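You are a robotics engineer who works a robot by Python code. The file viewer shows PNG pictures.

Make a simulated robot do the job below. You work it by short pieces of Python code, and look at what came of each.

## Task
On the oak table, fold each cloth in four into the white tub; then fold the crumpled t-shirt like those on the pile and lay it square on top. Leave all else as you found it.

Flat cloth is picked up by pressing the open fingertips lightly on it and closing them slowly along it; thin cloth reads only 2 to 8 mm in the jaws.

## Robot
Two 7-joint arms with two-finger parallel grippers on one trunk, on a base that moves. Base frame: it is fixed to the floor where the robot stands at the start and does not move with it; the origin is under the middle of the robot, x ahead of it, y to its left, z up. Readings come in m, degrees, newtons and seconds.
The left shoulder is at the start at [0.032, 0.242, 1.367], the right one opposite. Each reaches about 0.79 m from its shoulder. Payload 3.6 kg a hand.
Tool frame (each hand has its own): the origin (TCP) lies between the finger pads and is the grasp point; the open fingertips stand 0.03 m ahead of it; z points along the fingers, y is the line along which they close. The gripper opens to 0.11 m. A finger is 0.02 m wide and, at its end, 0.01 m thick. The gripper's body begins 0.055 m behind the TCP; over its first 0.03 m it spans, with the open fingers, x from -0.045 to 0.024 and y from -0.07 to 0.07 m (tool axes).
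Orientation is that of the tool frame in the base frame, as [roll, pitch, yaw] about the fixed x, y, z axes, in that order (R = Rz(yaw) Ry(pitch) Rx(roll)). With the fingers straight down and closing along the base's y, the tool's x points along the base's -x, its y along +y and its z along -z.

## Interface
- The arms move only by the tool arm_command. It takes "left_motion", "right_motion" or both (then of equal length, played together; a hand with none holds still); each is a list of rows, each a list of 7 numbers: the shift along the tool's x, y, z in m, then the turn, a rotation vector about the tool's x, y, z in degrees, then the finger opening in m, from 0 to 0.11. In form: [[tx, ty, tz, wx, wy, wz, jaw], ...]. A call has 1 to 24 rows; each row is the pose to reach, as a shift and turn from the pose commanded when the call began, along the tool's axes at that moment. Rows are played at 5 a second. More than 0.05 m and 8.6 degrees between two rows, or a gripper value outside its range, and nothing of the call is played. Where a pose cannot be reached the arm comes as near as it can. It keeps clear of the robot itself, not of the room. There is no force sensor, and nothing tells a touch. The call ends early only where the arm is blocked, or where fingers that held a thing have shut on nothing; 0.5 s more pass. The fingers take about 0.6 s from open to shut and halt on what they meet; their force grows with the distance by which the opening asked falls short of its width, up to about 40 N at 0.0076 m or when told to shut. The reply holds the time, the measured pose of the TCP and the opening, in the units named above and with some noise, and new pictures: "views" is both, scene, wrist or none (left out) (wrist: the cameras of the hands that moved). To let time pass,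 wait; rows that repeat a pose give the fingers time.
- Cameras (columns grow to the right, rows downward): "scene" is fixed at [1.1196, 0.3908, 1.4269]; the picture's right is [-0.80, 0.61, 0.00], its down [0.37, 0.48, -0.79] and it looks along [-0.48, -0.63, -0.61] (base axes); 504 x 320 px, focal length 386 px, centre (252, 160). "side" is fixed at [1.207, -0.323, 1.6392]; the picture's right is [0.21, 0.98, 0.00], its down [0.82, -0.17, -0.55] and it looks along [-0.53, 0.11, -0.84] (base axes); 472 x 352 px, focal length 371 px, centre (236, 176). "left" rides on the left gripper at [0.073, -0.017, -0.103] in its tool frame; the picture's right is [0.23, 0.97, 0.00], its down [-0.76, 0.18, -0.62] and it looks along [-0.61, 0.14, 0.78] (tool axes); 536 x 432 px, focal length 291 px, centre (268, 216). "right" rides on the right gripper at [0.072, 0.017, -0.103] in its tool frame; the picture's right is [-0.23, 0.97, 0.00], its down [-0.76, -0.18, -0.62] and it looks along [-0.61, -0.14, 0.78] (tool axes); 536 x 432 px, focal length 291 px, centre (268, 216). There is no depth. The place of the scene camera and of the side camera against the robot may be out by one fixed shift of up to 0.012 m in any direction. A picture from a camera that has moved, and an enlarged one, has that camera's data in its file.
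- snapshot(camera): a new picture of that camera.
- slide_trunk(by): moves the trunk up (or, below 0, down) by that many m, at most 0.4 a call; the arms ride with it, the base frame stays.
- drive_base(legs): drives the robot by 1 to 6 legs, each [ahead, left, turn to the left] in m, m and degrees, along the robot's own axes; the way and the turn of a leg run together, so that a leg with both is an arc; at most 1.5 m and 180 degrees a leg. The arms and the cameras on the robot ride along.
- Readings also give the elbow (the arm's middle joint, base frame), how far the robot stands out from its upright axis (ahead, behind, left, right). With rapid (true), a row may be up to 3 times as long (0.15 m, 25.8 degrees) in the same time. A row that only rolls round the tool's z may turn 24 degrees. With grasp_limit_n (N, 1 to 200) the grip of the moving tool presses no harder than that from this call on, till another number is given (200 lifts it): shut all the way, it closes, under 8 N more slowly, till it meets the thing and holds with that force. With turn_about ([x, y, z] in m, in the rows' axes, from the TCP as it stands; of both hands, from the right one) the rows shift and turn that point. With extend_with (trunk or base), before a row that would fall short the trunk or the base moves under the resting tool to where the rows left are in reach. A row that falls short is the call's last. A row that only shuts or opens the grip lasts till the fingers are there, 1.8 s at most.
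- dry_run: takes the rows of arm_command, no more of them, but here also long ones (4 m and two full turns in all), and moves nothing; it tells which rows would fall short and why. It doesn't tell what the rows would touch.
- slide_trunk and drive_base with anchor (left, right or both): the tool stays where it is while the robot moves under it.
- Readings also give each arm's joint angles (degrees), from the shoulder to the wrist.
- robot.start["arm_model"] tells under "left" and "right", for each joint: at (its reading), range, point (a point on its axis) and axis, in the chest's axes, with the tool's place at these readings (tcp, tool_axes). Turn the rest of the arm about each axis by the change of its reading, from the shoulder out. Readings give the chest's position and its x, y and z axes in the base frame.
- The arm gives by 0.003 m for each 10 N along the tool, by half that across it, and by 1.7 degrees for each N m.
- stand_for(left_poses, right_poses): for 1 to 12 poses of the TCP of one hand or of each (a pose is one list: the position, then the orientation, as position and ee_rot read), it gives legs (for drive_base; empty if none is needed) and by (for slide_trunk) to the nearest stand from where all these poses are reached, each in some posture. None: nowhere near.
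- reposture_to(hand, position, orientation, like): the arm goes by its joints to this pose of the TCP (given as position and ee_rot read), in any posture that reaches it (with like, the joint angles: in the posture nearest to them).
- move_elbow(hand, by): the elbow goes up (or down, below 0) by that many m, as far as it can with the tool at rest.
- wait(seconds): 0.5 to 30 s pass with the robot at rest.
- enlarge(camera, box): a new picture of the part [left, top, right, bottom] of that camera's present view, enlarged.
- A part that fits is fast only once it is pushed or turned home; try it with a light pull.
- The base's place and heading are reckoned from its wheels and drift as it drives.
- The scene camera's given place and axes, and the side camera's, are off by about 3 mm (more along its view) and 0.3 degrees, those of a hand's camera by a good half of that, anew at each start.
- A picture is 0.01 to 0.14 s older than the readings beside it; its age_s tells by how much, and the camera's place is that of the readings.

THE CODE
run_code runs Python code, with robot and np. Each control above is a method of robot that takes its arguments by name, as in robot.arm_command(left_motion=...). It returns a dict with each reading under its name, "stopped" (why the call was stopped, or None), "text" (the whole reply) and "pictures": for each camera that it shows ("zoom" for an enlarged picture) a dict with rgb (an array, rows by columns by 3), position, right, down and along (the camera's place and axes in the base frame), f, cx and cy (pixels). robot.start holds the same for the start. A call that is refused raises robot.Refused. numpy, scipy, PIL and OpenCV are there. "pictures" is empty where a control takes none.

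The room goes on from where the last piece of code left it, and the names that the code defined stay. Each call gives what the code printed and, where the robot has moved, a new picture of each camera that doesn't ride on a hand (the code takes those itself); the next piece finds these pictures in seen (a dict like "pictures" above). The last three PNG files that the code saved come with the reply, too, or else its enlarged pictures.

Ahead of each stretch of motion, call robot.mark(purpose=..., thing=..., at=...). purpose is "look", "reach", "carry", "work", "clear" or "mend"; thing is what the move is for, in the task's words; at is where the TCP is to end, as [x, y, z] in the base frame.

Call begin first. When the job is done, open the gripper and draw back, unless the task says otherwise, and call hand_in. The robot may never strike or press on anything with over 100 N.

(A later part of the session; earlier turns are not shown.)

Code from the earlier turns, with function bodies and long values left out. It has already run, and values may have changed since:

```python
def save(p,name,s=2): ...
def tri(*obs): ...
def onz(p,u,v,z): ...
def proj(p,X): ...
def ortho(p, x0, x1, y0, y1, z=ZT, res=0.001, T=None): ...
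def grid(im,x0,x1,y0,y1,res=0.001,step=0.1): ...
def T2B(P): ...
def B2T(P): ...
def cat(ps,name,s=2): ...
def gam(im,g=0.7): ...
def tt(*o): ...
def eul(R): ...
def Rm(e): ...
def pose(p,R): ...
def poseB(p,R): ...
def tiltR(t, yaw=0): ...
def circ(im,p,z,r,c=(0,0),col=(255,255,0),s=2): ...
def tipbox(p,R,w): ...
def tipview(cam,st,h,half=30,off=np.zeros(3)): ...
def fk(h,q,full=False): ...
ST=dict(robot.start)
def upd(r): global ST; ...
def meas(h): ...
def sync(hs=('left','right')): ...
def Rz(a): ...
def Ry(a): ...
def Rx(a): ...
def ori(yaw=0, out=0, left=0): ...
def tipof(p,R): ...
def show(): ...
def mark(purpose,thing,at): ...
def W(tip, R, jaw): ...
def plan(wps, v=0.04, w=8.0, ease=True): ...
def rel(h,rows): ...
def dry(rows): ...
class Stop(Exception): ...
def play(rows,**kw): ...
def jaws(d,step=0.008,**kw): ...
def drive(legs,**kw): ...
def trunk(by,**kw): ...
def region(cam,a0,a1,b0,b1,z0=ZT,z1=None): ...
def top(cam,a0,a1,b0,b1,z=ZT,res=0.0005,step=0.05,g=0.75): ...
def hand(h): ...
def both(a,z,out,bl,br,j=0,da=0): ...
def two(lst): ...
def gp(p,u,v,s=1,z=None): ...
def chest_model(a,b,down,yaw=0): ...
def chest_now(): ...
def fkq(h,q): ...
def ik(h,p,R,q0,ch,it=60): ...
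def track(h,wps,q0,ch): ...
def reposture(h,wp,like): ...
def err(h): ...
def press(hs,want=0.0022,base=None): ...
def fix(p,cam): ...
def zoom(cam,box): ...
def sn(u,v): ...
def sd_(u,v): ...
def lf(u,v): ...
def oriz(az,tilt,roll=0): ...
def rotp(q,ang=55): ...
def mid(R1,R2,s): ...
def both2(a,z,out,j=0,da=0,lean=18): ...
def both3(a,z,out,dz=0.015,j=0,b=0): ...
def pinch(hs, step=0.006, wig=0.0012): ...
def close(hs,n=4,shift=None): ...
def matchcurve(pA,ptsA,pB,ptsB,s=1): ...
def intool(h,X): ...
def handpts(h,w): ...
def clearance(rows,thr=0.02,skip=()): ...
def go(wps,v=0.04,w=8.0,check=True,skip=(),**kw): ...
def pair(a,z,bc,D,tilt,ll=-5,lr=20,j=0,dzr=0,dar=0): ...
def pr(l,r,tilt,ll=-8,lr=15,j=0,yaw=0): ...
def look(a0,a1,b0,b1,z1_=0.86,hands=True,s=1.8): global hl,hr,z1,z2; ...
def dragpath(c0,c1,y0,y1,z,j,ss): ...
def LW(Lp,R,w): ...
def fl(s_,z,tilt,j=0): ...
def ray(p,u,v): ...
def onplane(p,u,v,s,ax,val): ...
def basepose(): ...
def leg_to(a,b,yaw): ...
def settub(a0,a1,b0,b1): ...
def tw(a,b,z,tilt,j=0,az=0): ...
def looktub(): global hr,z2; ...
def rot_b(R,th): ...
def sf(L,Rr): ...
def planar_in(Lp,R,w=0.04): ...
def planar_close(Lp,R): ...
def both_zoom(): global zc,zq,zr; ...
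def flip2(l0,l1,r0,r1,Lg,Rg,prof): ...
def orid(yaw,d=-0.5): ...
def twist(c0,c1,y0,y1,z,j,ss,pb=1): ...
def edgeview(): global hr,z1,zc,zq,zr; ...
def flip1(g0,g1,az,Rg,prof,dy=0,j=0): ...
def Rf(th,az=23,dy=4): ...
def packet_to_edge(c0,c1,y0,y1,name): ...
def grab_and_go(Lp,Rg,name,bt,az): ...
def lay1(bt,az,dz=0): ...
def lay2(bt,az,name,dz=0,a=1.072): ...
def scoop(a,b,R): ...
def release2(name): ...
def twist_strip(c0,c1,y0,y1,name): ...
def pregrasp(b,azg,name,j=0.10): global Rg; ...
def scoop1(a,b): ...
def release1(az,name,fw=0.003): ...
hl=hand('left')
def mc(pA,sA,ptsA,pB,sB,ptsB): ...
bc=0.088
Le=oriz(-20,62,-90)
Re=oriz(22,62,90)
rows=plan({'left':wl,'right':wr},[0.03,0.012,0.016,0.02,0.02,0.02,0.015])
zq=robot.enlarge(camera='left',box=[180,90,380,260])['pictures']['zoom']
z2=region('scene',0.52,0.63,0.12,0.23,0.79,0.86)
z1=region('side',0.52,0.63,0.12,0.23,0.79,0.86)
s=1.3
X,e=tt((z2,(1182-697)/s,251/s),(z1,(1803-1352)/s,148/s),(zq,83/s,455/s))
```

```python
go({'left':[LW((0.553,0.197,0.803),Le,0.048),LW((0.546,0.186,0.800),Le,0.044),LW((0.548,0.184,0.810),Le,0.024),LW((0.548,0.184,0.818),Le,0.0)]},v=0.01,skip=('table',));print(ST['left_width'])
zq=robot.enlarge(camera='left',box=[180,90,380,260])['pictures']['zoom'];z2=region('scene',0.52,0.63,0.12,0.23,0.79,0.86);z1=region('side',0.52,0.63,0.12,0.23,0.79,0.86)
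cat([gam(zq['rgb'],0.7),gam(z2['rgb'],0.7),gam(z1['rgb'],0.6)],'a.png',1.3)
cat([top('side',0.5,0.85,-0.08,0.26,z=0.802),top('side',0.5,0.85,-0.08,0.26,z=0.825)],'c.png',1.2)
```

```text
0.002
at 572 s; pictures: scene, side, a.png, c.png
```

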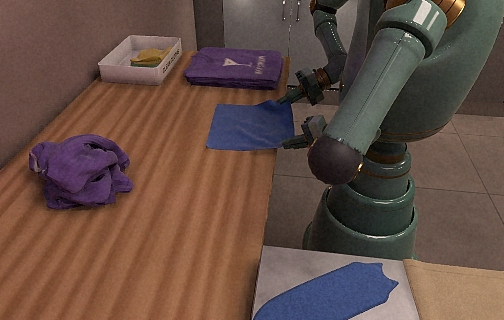

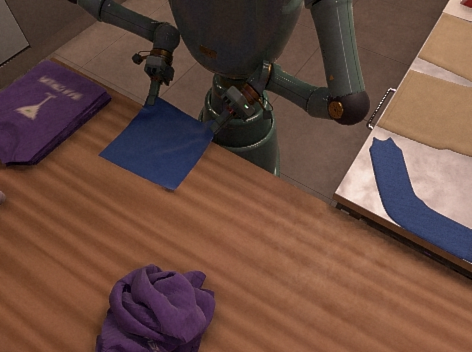

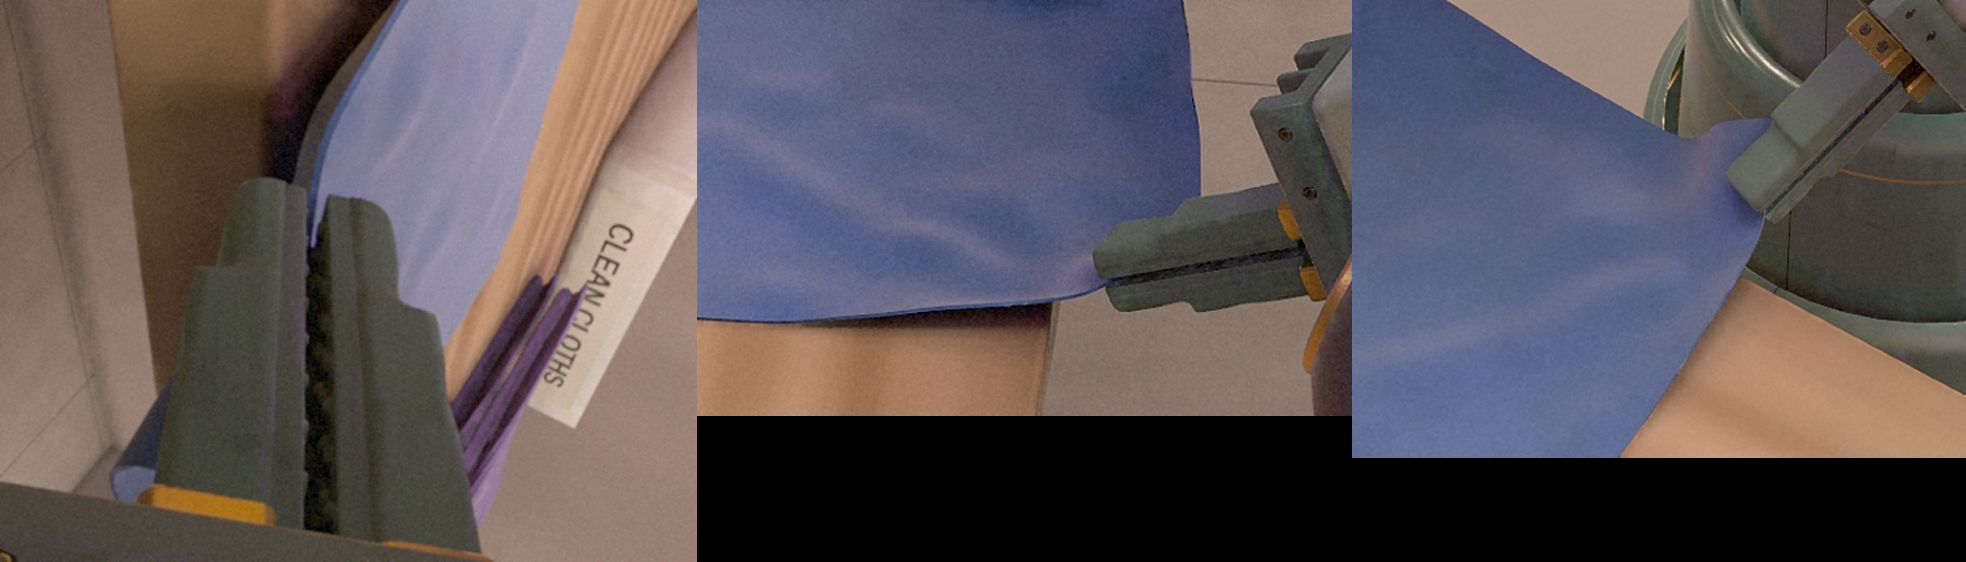

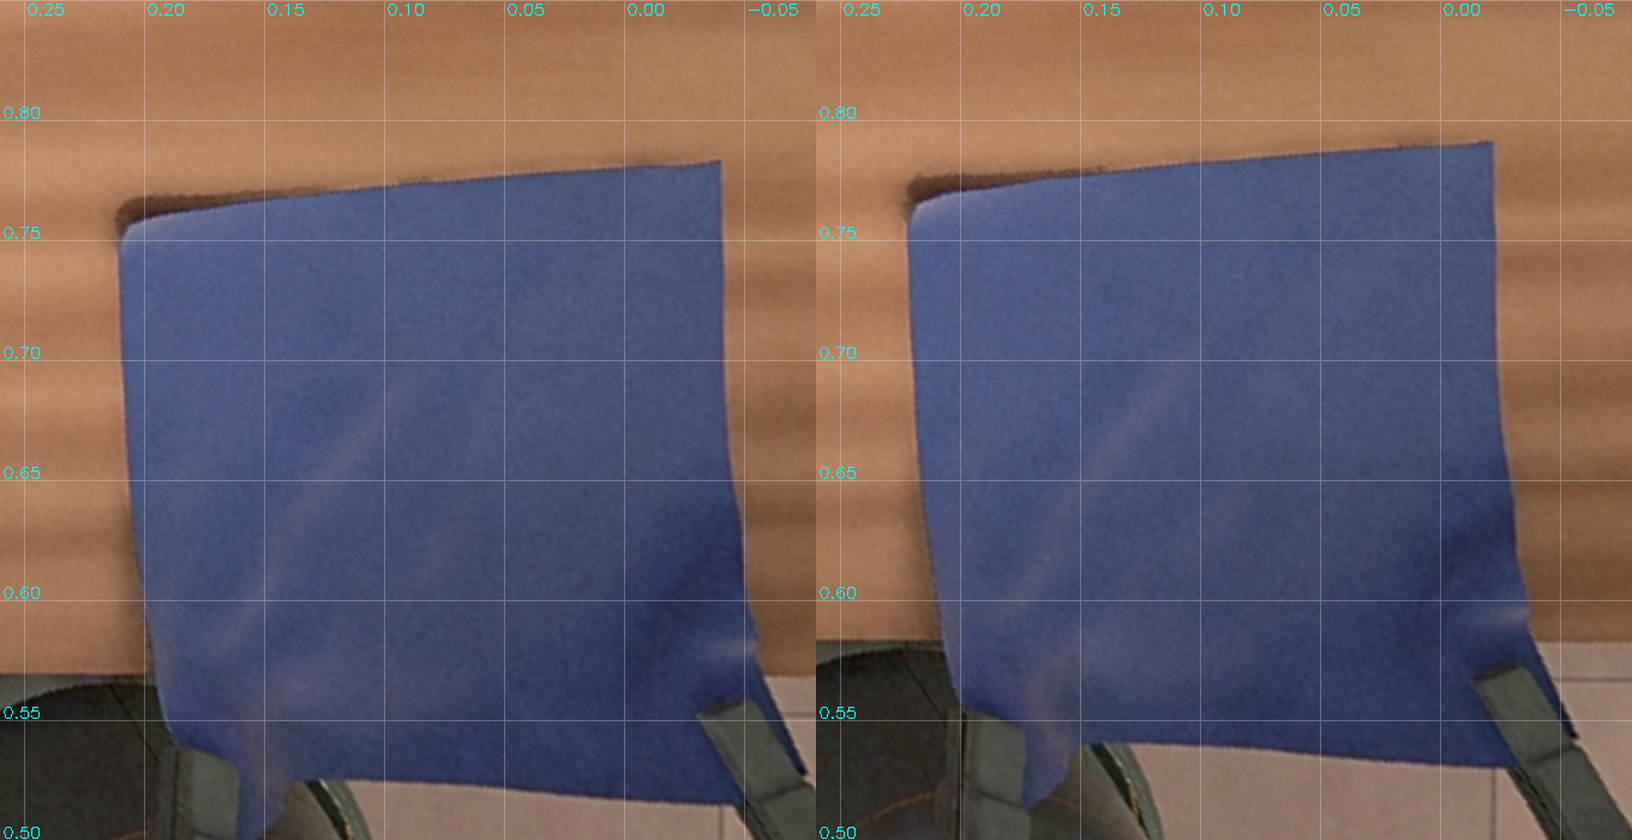

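```python
Lg,Rg=Le,Re
pf=[(0.07,0.834,10),(0.2,0.856,26),(0.36,0.873,46),(0.55,0.877,63),(0.75,0.865,73),(0.9,0.846,76),(1.0,0.828,76)]
wps=flip2((0.548,0.187),(0.728,0.193),(0.570,-0.018),(0.747,-0.023),Lg,Rg,pf)
mark('work','blue cloth: first fold',(0.74,0.2,0.855))
go(wps,v=0.02,w=7,skip=('table',));show()
look(0.62,0.85,-0.07,0.24,0.86)
```

```text
left tip [0.7282 0.1935 0.8282] err mm [0.1 0.5 0.2] z [-0.25 -0.3  -0.92] w 0.0017 q [  79.   28. -101.   74.  127.  -77.  -36.] elb [0.59 0.44 1.15]
right tip [ 0.7473 -0.0229  0.8282] err mm [0.2 0.1 0.3] z [-0.25  0.33 -0.91] w 0.002 q [  80.   24. -103.   66.  132.  -77.  -42.] elb [ 0.6  -0.26  1.15]
base [0.2597 0.0786] -0.10000000000000142 chest [0.2961 0.0808 1.2392] pitch 6.0 trunk [-0.352, 0.411] t 576.5
at 576 s; pictures: scene, side, a.png, b.png
```

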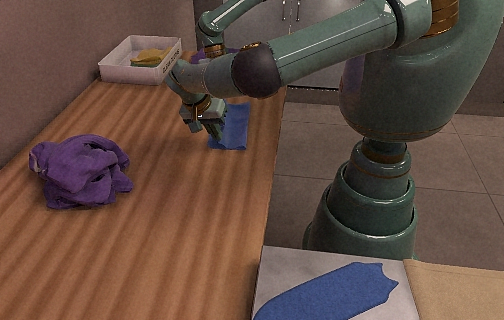

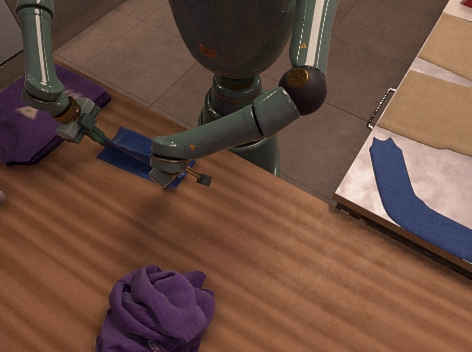

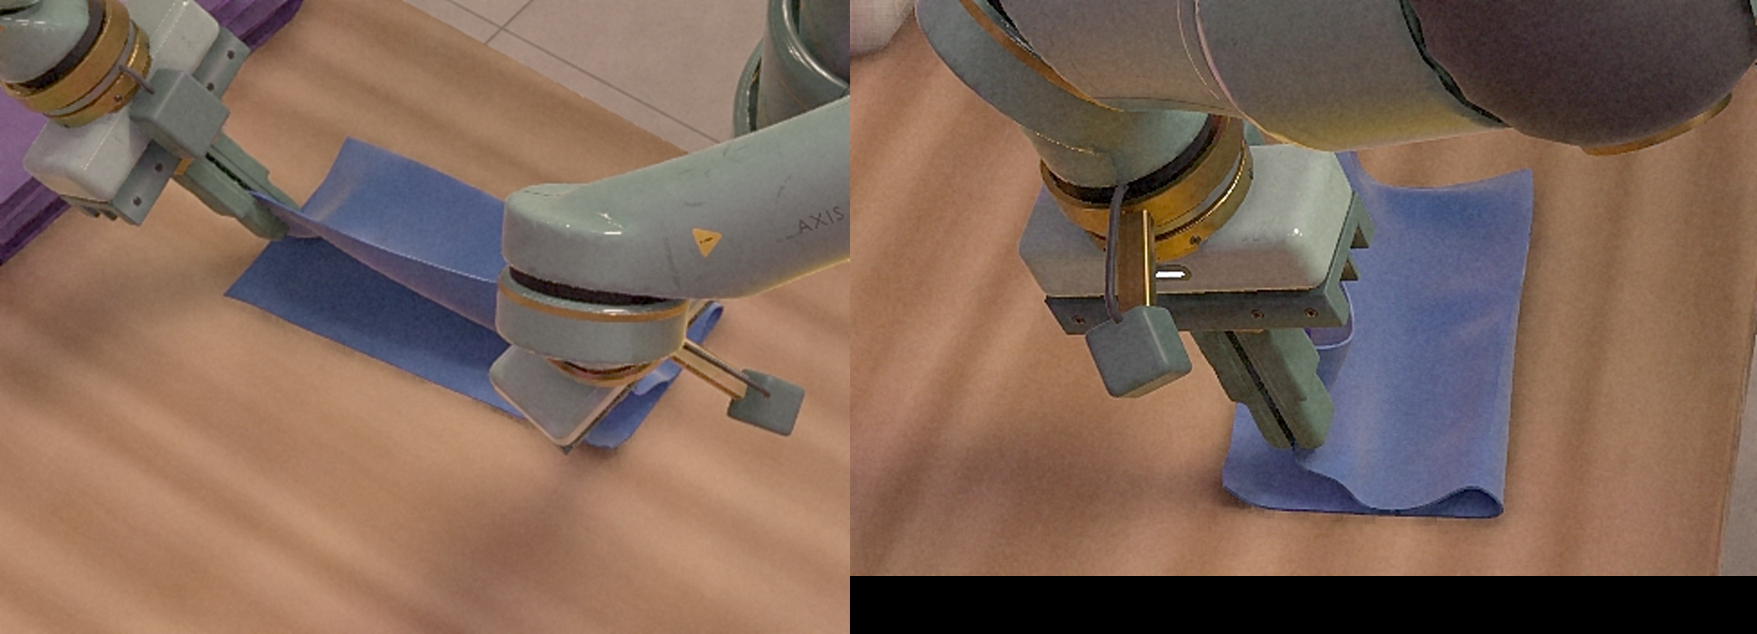

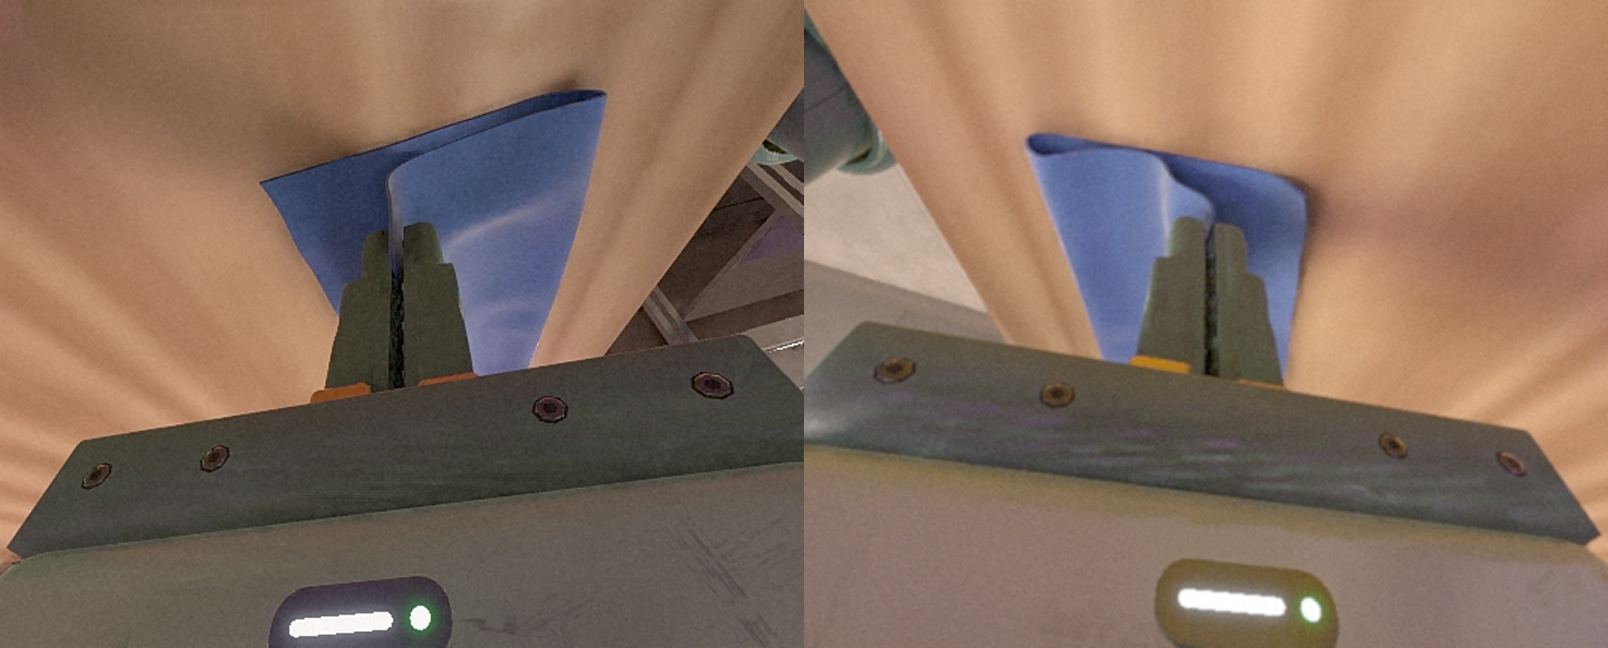

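```python
print(gp(z2,1502-850,512,1.8,0.806),gp(z1,348,140,1.8,0.812),gp(z1,225,294,1.8,0.801))
Lg,Rg=Ry(-2)@Le,Ry(-2)@Re
release2('blue cloth')
look(0.62,0.85,-0.07,0.24,0.86)
```

```text
[0.6489 0.2077 0.806 ] [ 0.6765 -0.0499  0.812 ] [ 0.7921 -0.0389  0.801 ]
at 578 s; pictures: scene, side, a.png, b.png
```

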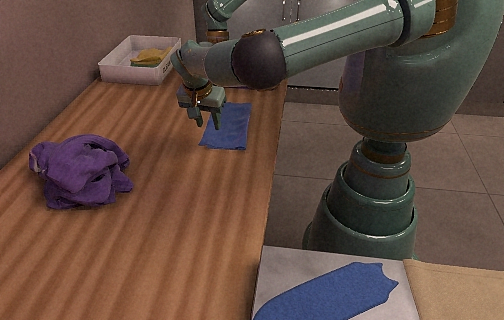

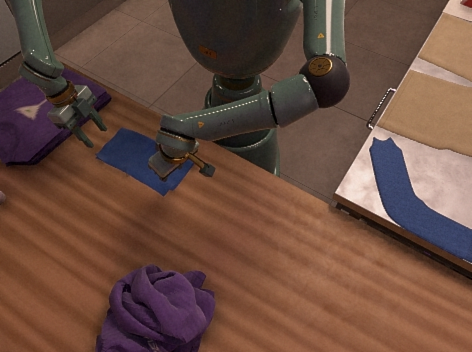

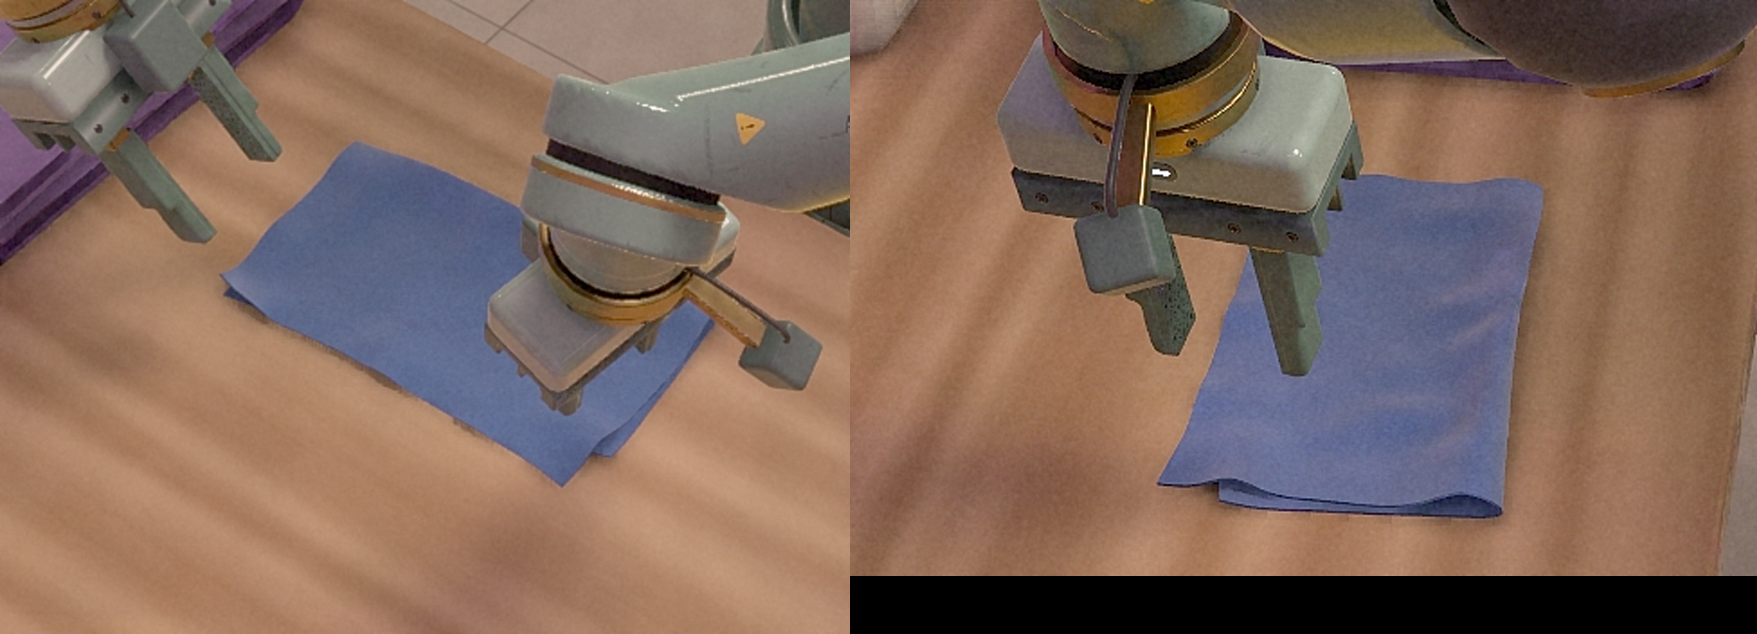

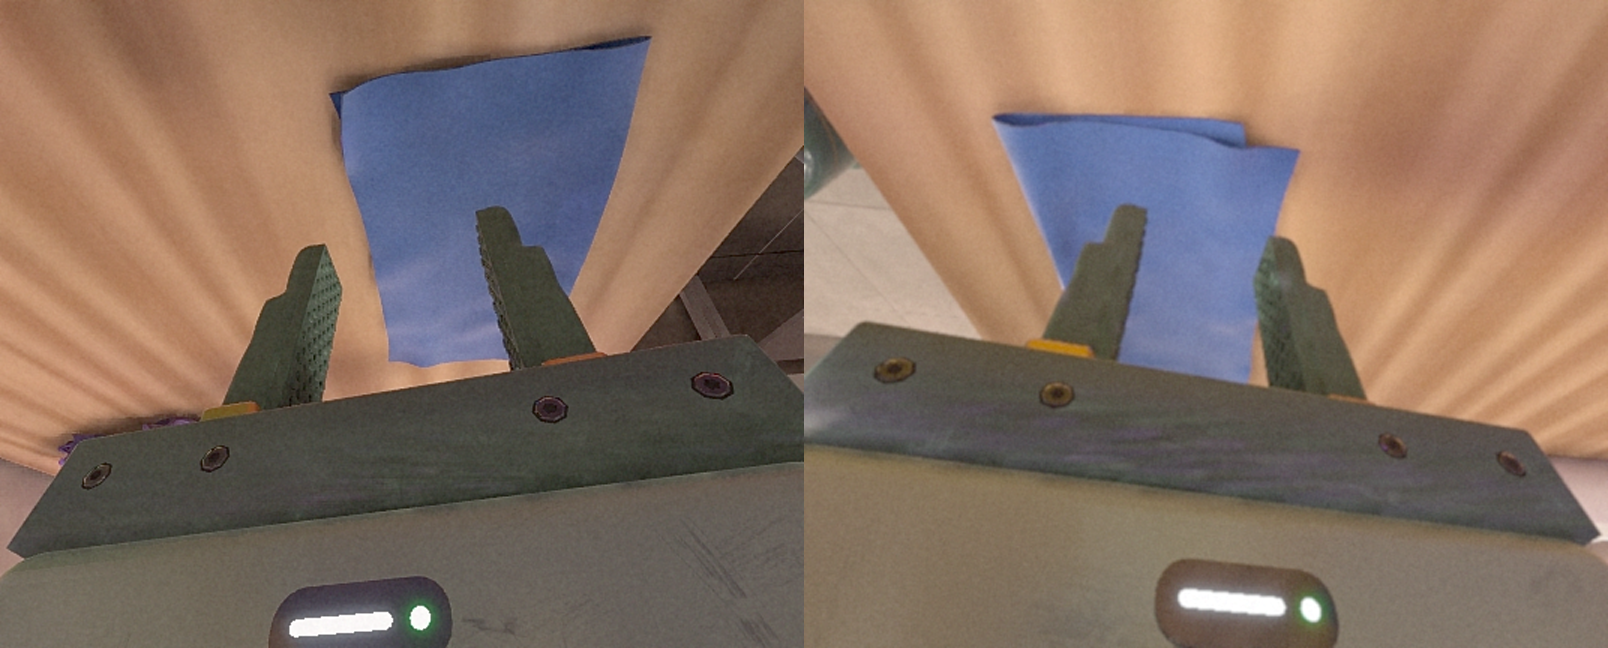

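```python
zq=robot.enlarge(camera='left',box=[110,50,350,200])['pictures']['zoom'];z2=region('scene',0.64,0.82,0.14,0.23,0.8,0.83)
cat([gam(zq['rgb'],0.7),gam(z2['rgb'],0.7)],'a.png',1.8)
print('top corner',tt((hl,(1299-804)/1.5,150/1.5),(z1,562/1.8,486/1.8)))
print('low corner',tt((hl,(1243-804)/1.5,124/1.5),(z1,612/1.8,456/1.8)))
cat([top(hl,0.62,0.84,0.02,0.24,z=0.803),top('side',0.62,0.84,-0.07,0.24,z=0.803)],'c.png',1.5)
show()
```

```text
top corner (array([0.7847, 0.197 , 0.7977]), array([0.0014, 0.0014]))
low corner (array([0.7581, 0.21  , 0.803 ]), array([0.0013, 0.0013]))
left tip [0.7488 0.2034 0.87  ] err mm [ 0.8  0.5 -0. ] z [-0.06 -0.3  -0.95] w 0.0396 q [  85.   35. -103.   87.  115.  -69.  -31.] elb [0.58 0.48 1.18]
right tip [ 0.7645 -0.0234  0.8701] err mm [ 0.5 -0.4  0.1] z [-0.06  0.33 -0.94] w 0.0498 q [  86.   30. -105.   81.  120.  -67.  -37.] elb [ 0.59 -0.29  1.18]
base [0.2597 0.0786] -0.10000000000000142 chest [0.297  0.081  1.2388] pitch 6.1 trunk [-0.352, 0.411] t 578.1
at 578 s; pictures: a.png, c.png
```

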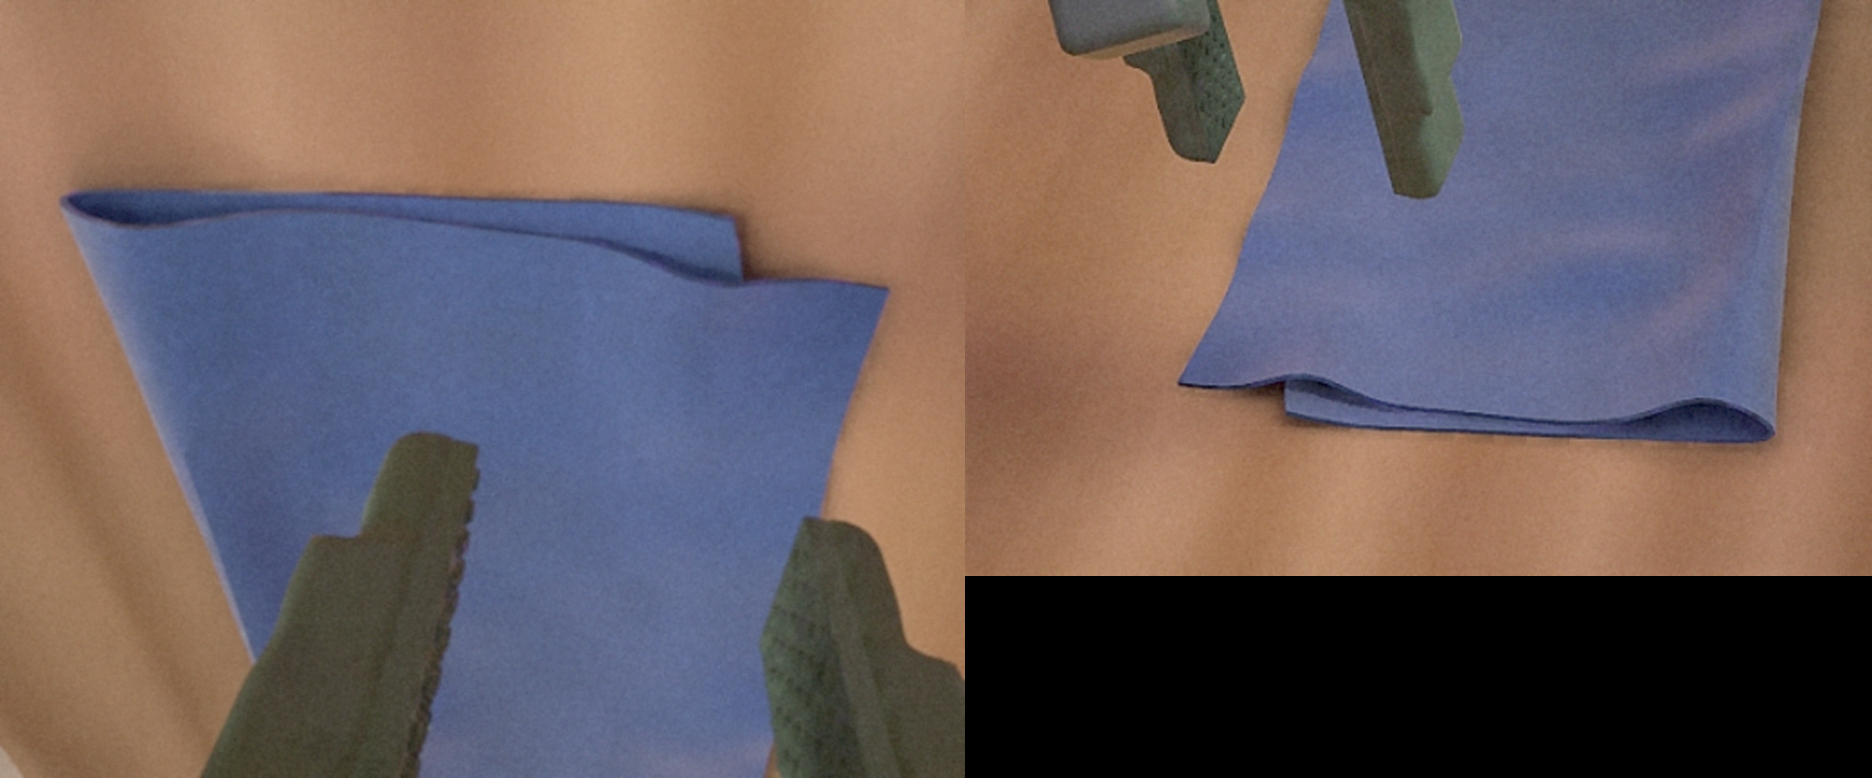

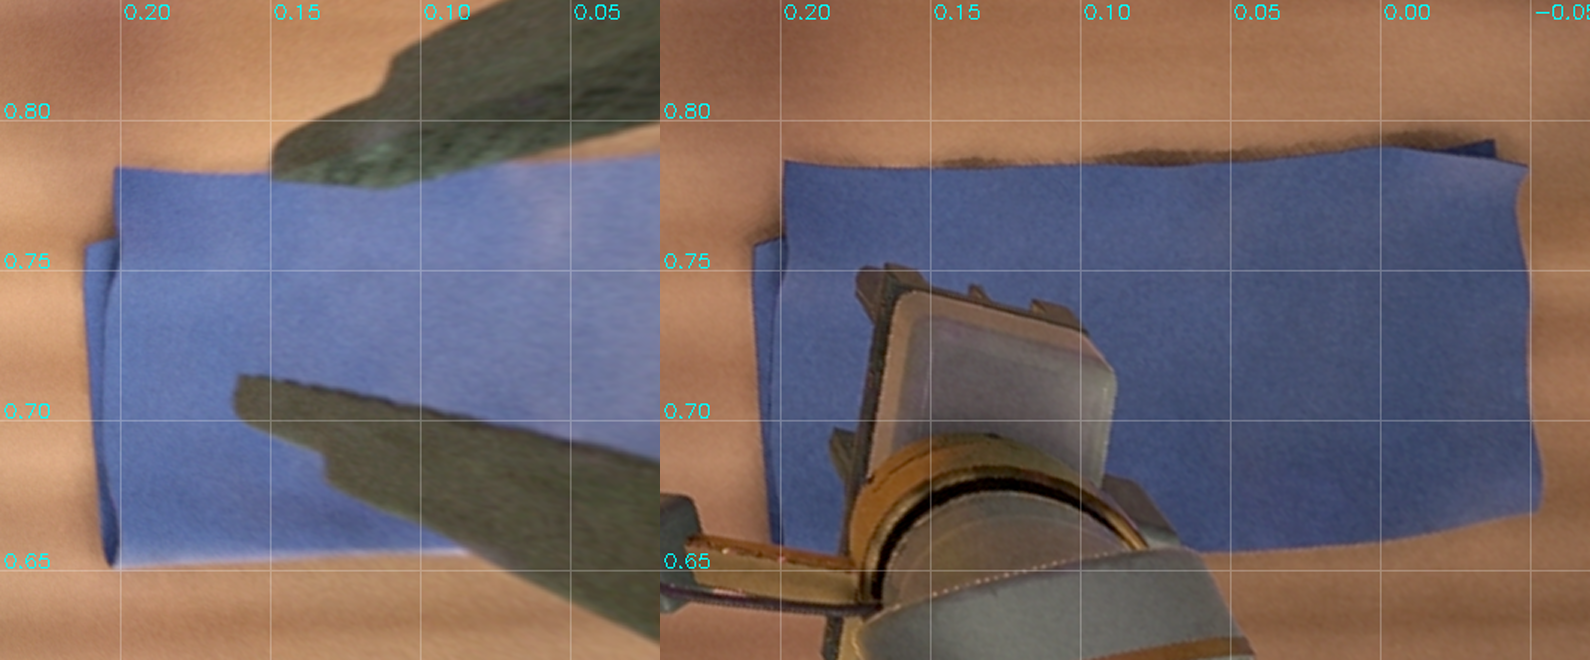

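```python
twist_strip((0.722,0.076),(0.662,0.04),183,107,'blue cloth')
show()
cat([top('side',0.5,0.84,-0.12,0.18,z=0.804)],'c.png',1.3)
look(0.52,0.82,-0.08,0.16,0.84)
```

```text
[ 0.0004 -0.0005  0.0008]
press {'right': (np.float64(0.7965), np.float64(1.5))}
[ 0.001  -0.0001  0.0018]
left tip [0.7205 0.3101 0.9403] err mm [0.7 0.1 0.3] z [ 0.25 -0.45 -0.85] w 0.0396 q [ 85.  68. -97. 114. 101. -53. -28.] elb [0.46 0.6  1.2 ]
right tip [0.6629 0.0399 0.7983] err mm [ 1.  -0.1  1.8] z [-0.01 -0.   -1.  ] w 0.1076 q [  85.   13. -117.   92.   97.  -72.   -2.] elb [ 0.62 -0.21  1.16]
base [0.2597 0.0786] -0.10000000000000142 chest [0.2966 0.081  1.2376] pitch 6.1 trunk [-0.352, 0.411] t 586.0
at 586 s; pictures: scene, side, c.png, a.png, b.png
```

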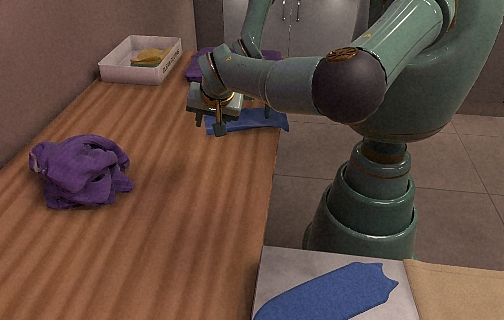

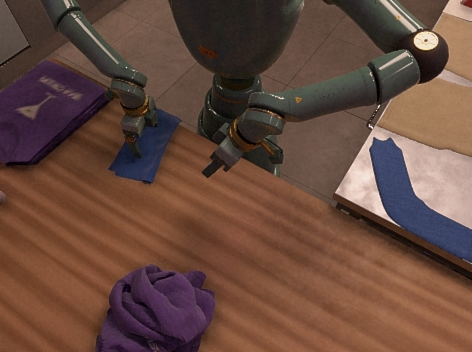

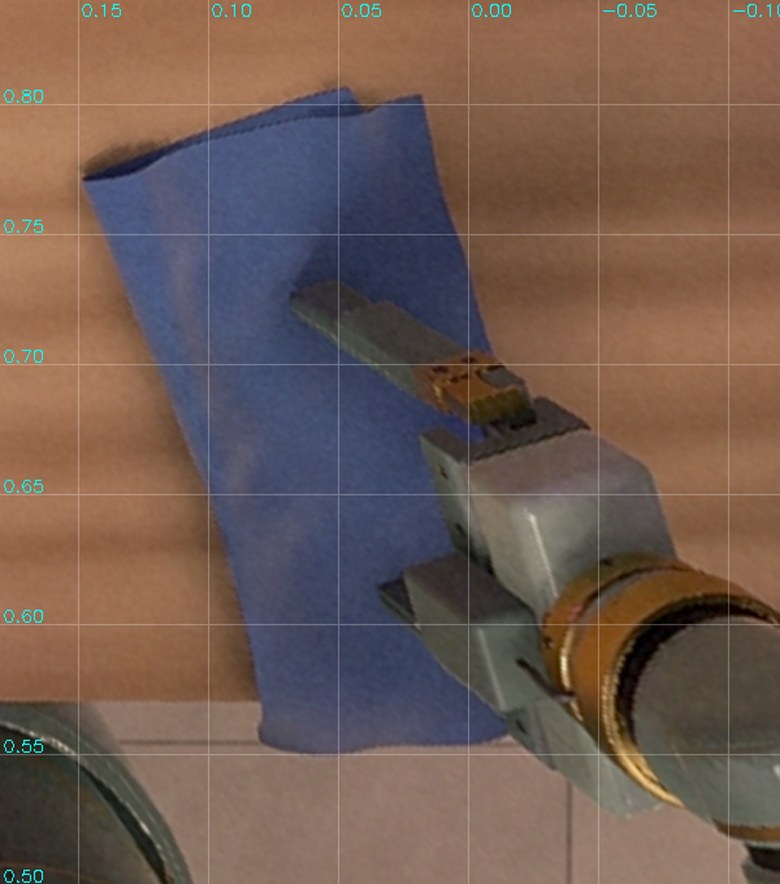

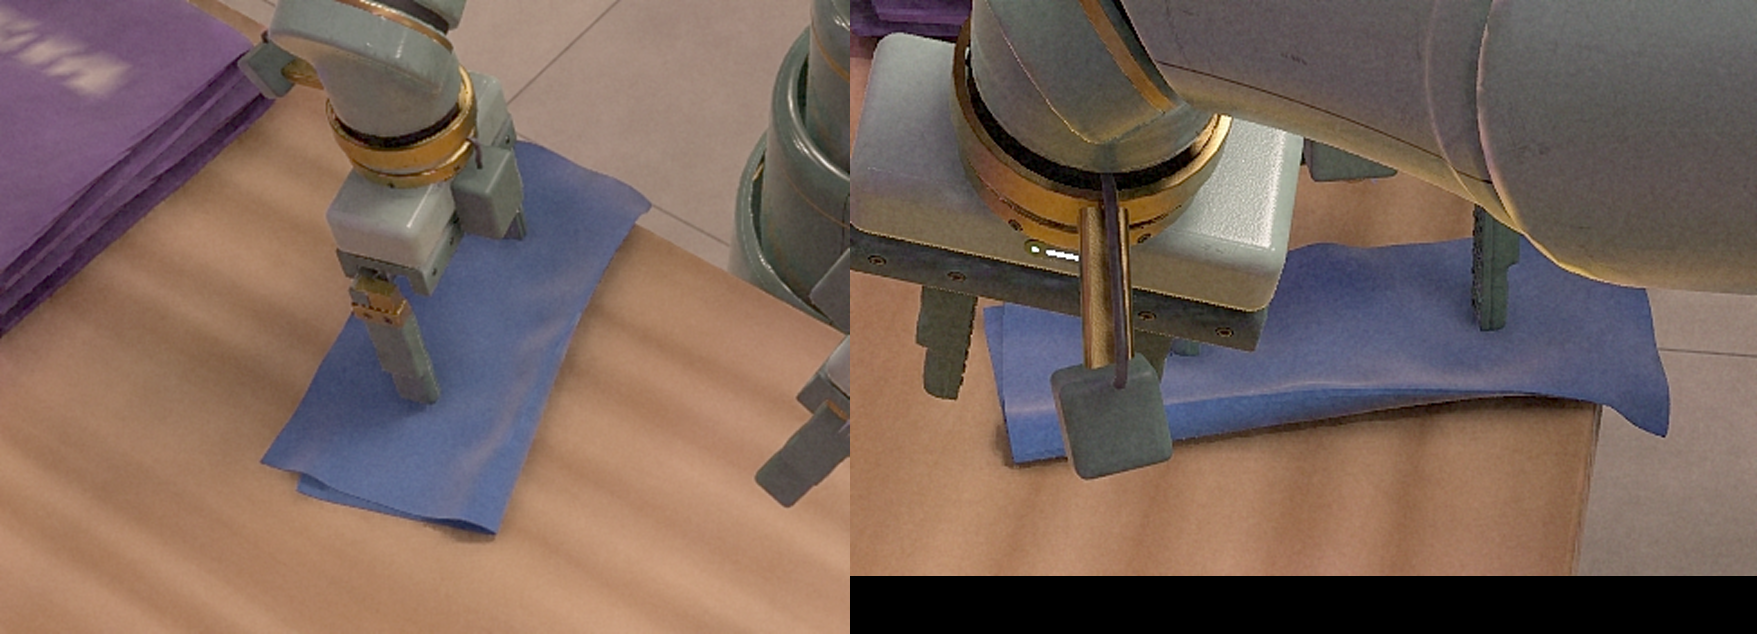

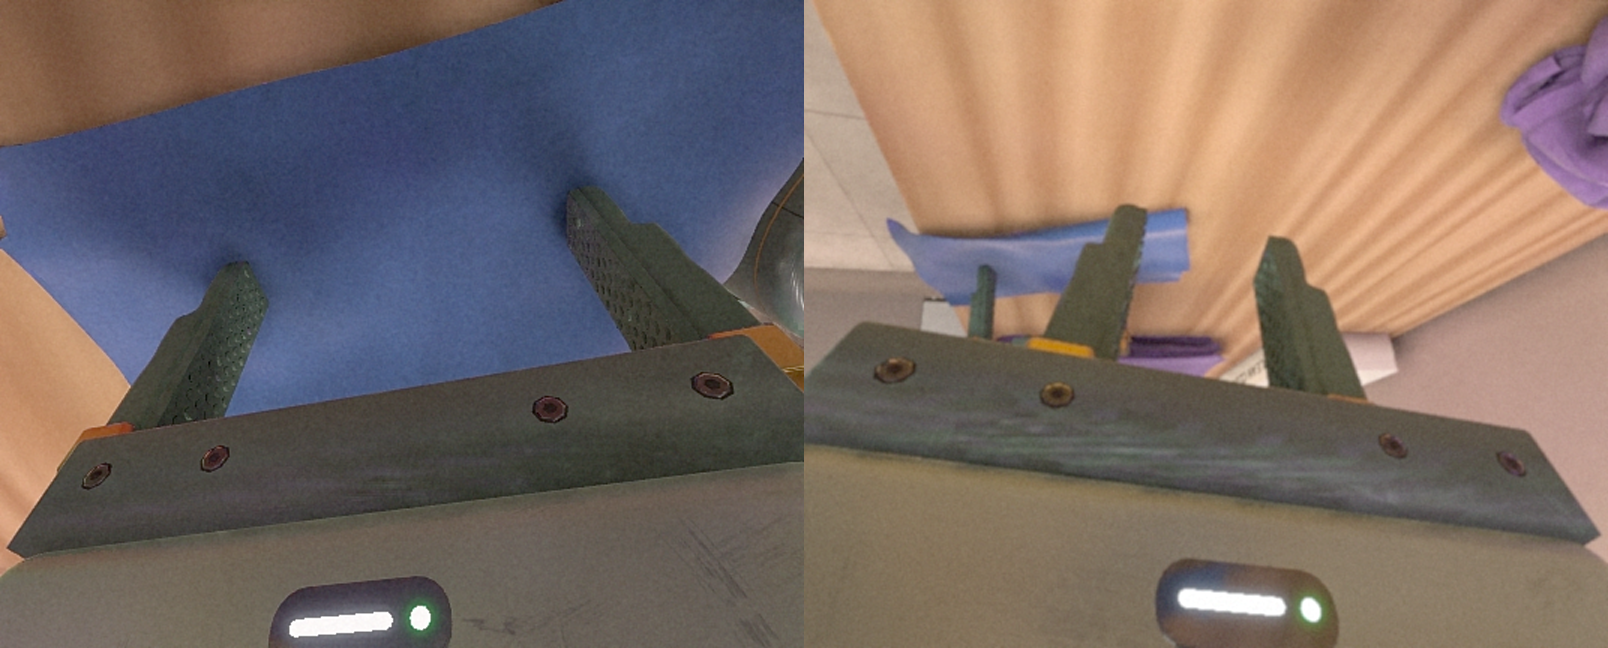

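```python
pregrasp(0.012,26,'blue cloth: end of the strip')
cat([top('side',0.5,0.84,-0.12,0.18,z=0.804)],'c.png',1.3)
show()
```

```text
left tip [0.7202 0.3099 0.9404] err mm [ 0.3 -0.1  0.4] z [ 0.25 -0.45 -0.85] w 0.0396 q [ 85.  68. -97. 114. 101. -53. -28.] elb [0.46 0.6  1.2 ]
right tip [ 0.5192 -0.0196  0.7936] err mm [ 0.6 -0.7  0.1] z [ 0.82  0.4  -0.42] w 0.0578 q [  40.   40. -126.  119.  -30.  -96.   47.] elb [ 0.44 -0.35  1.02]
base [0.2597 0.0786] -0.10000000000000142 chest [0.2964 0.0812 1.2383] pitch 6.1 trunk [-0.352, 0.411] t 588.9
at 589 s; pictures: scene, side, a.png, b.png, c.png
```

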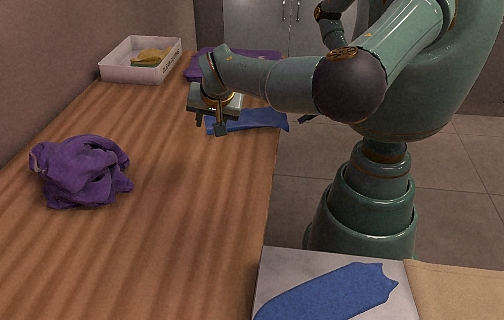

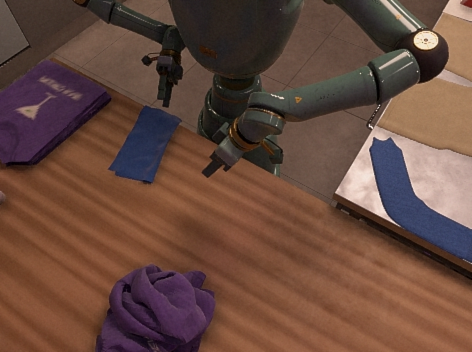

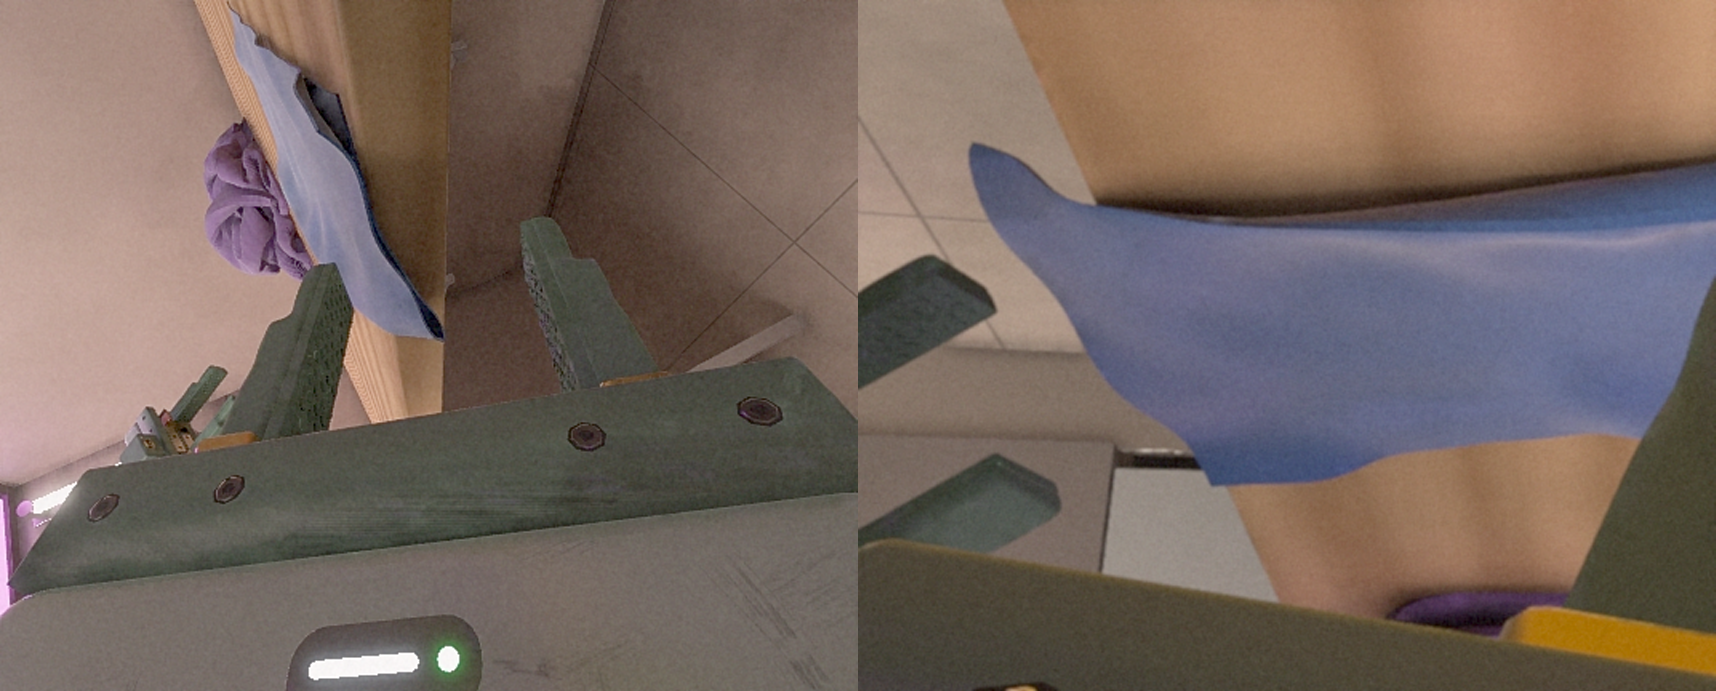

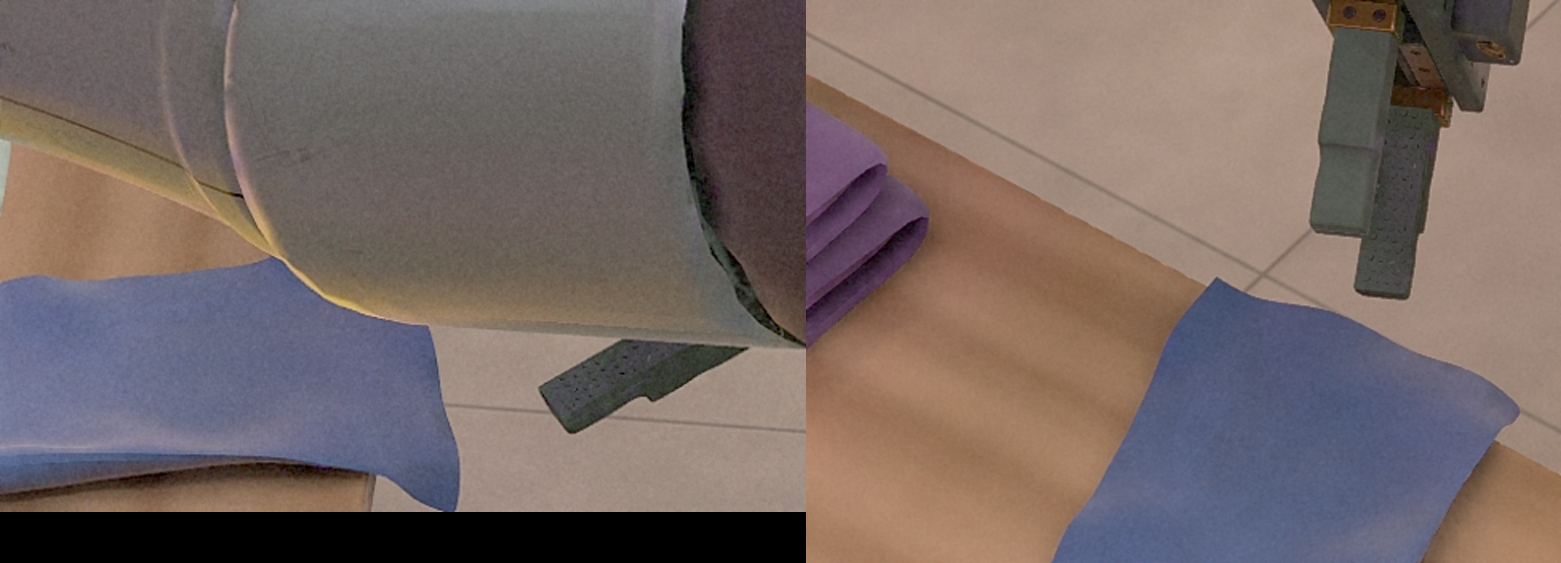

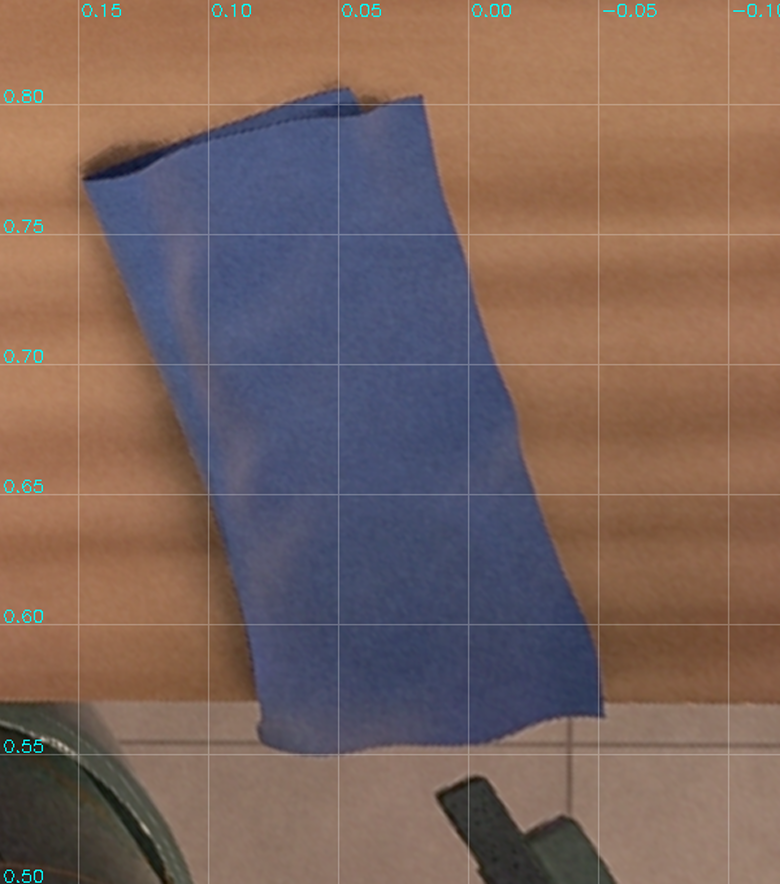

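```python
scoop1(0.555,0.015)
show()
```

```text
0.0026
left tip [0.7202 0.31   0.9402] err mm [ 0.4 -0.   0.2] z [ 0.25 -0.45 -0.85] w 0.0396 q [ 85.  68. -97. 114. 101. -53. -28.] elb [0.46 0.6  1.2 ]
right tip [0.5545 0.0135 0.8051] err mm [ 0.6 -0.5  0.2] z [ 0.81  0.4  -0.43] w 0.0026 q [  43.   36. -122.  120.  -23.  -93.   42.] elb [ 0.46 -0.33  1.01]
base [0.2597 0.0786] -0.10000000000000142 chest [0.2966 0.0812 1.2383] pitch 6.1 trunk [-0.352, 0.411] t 591.0
at 591 s; pictures: scene, side, a.png, b.png, c.png
```

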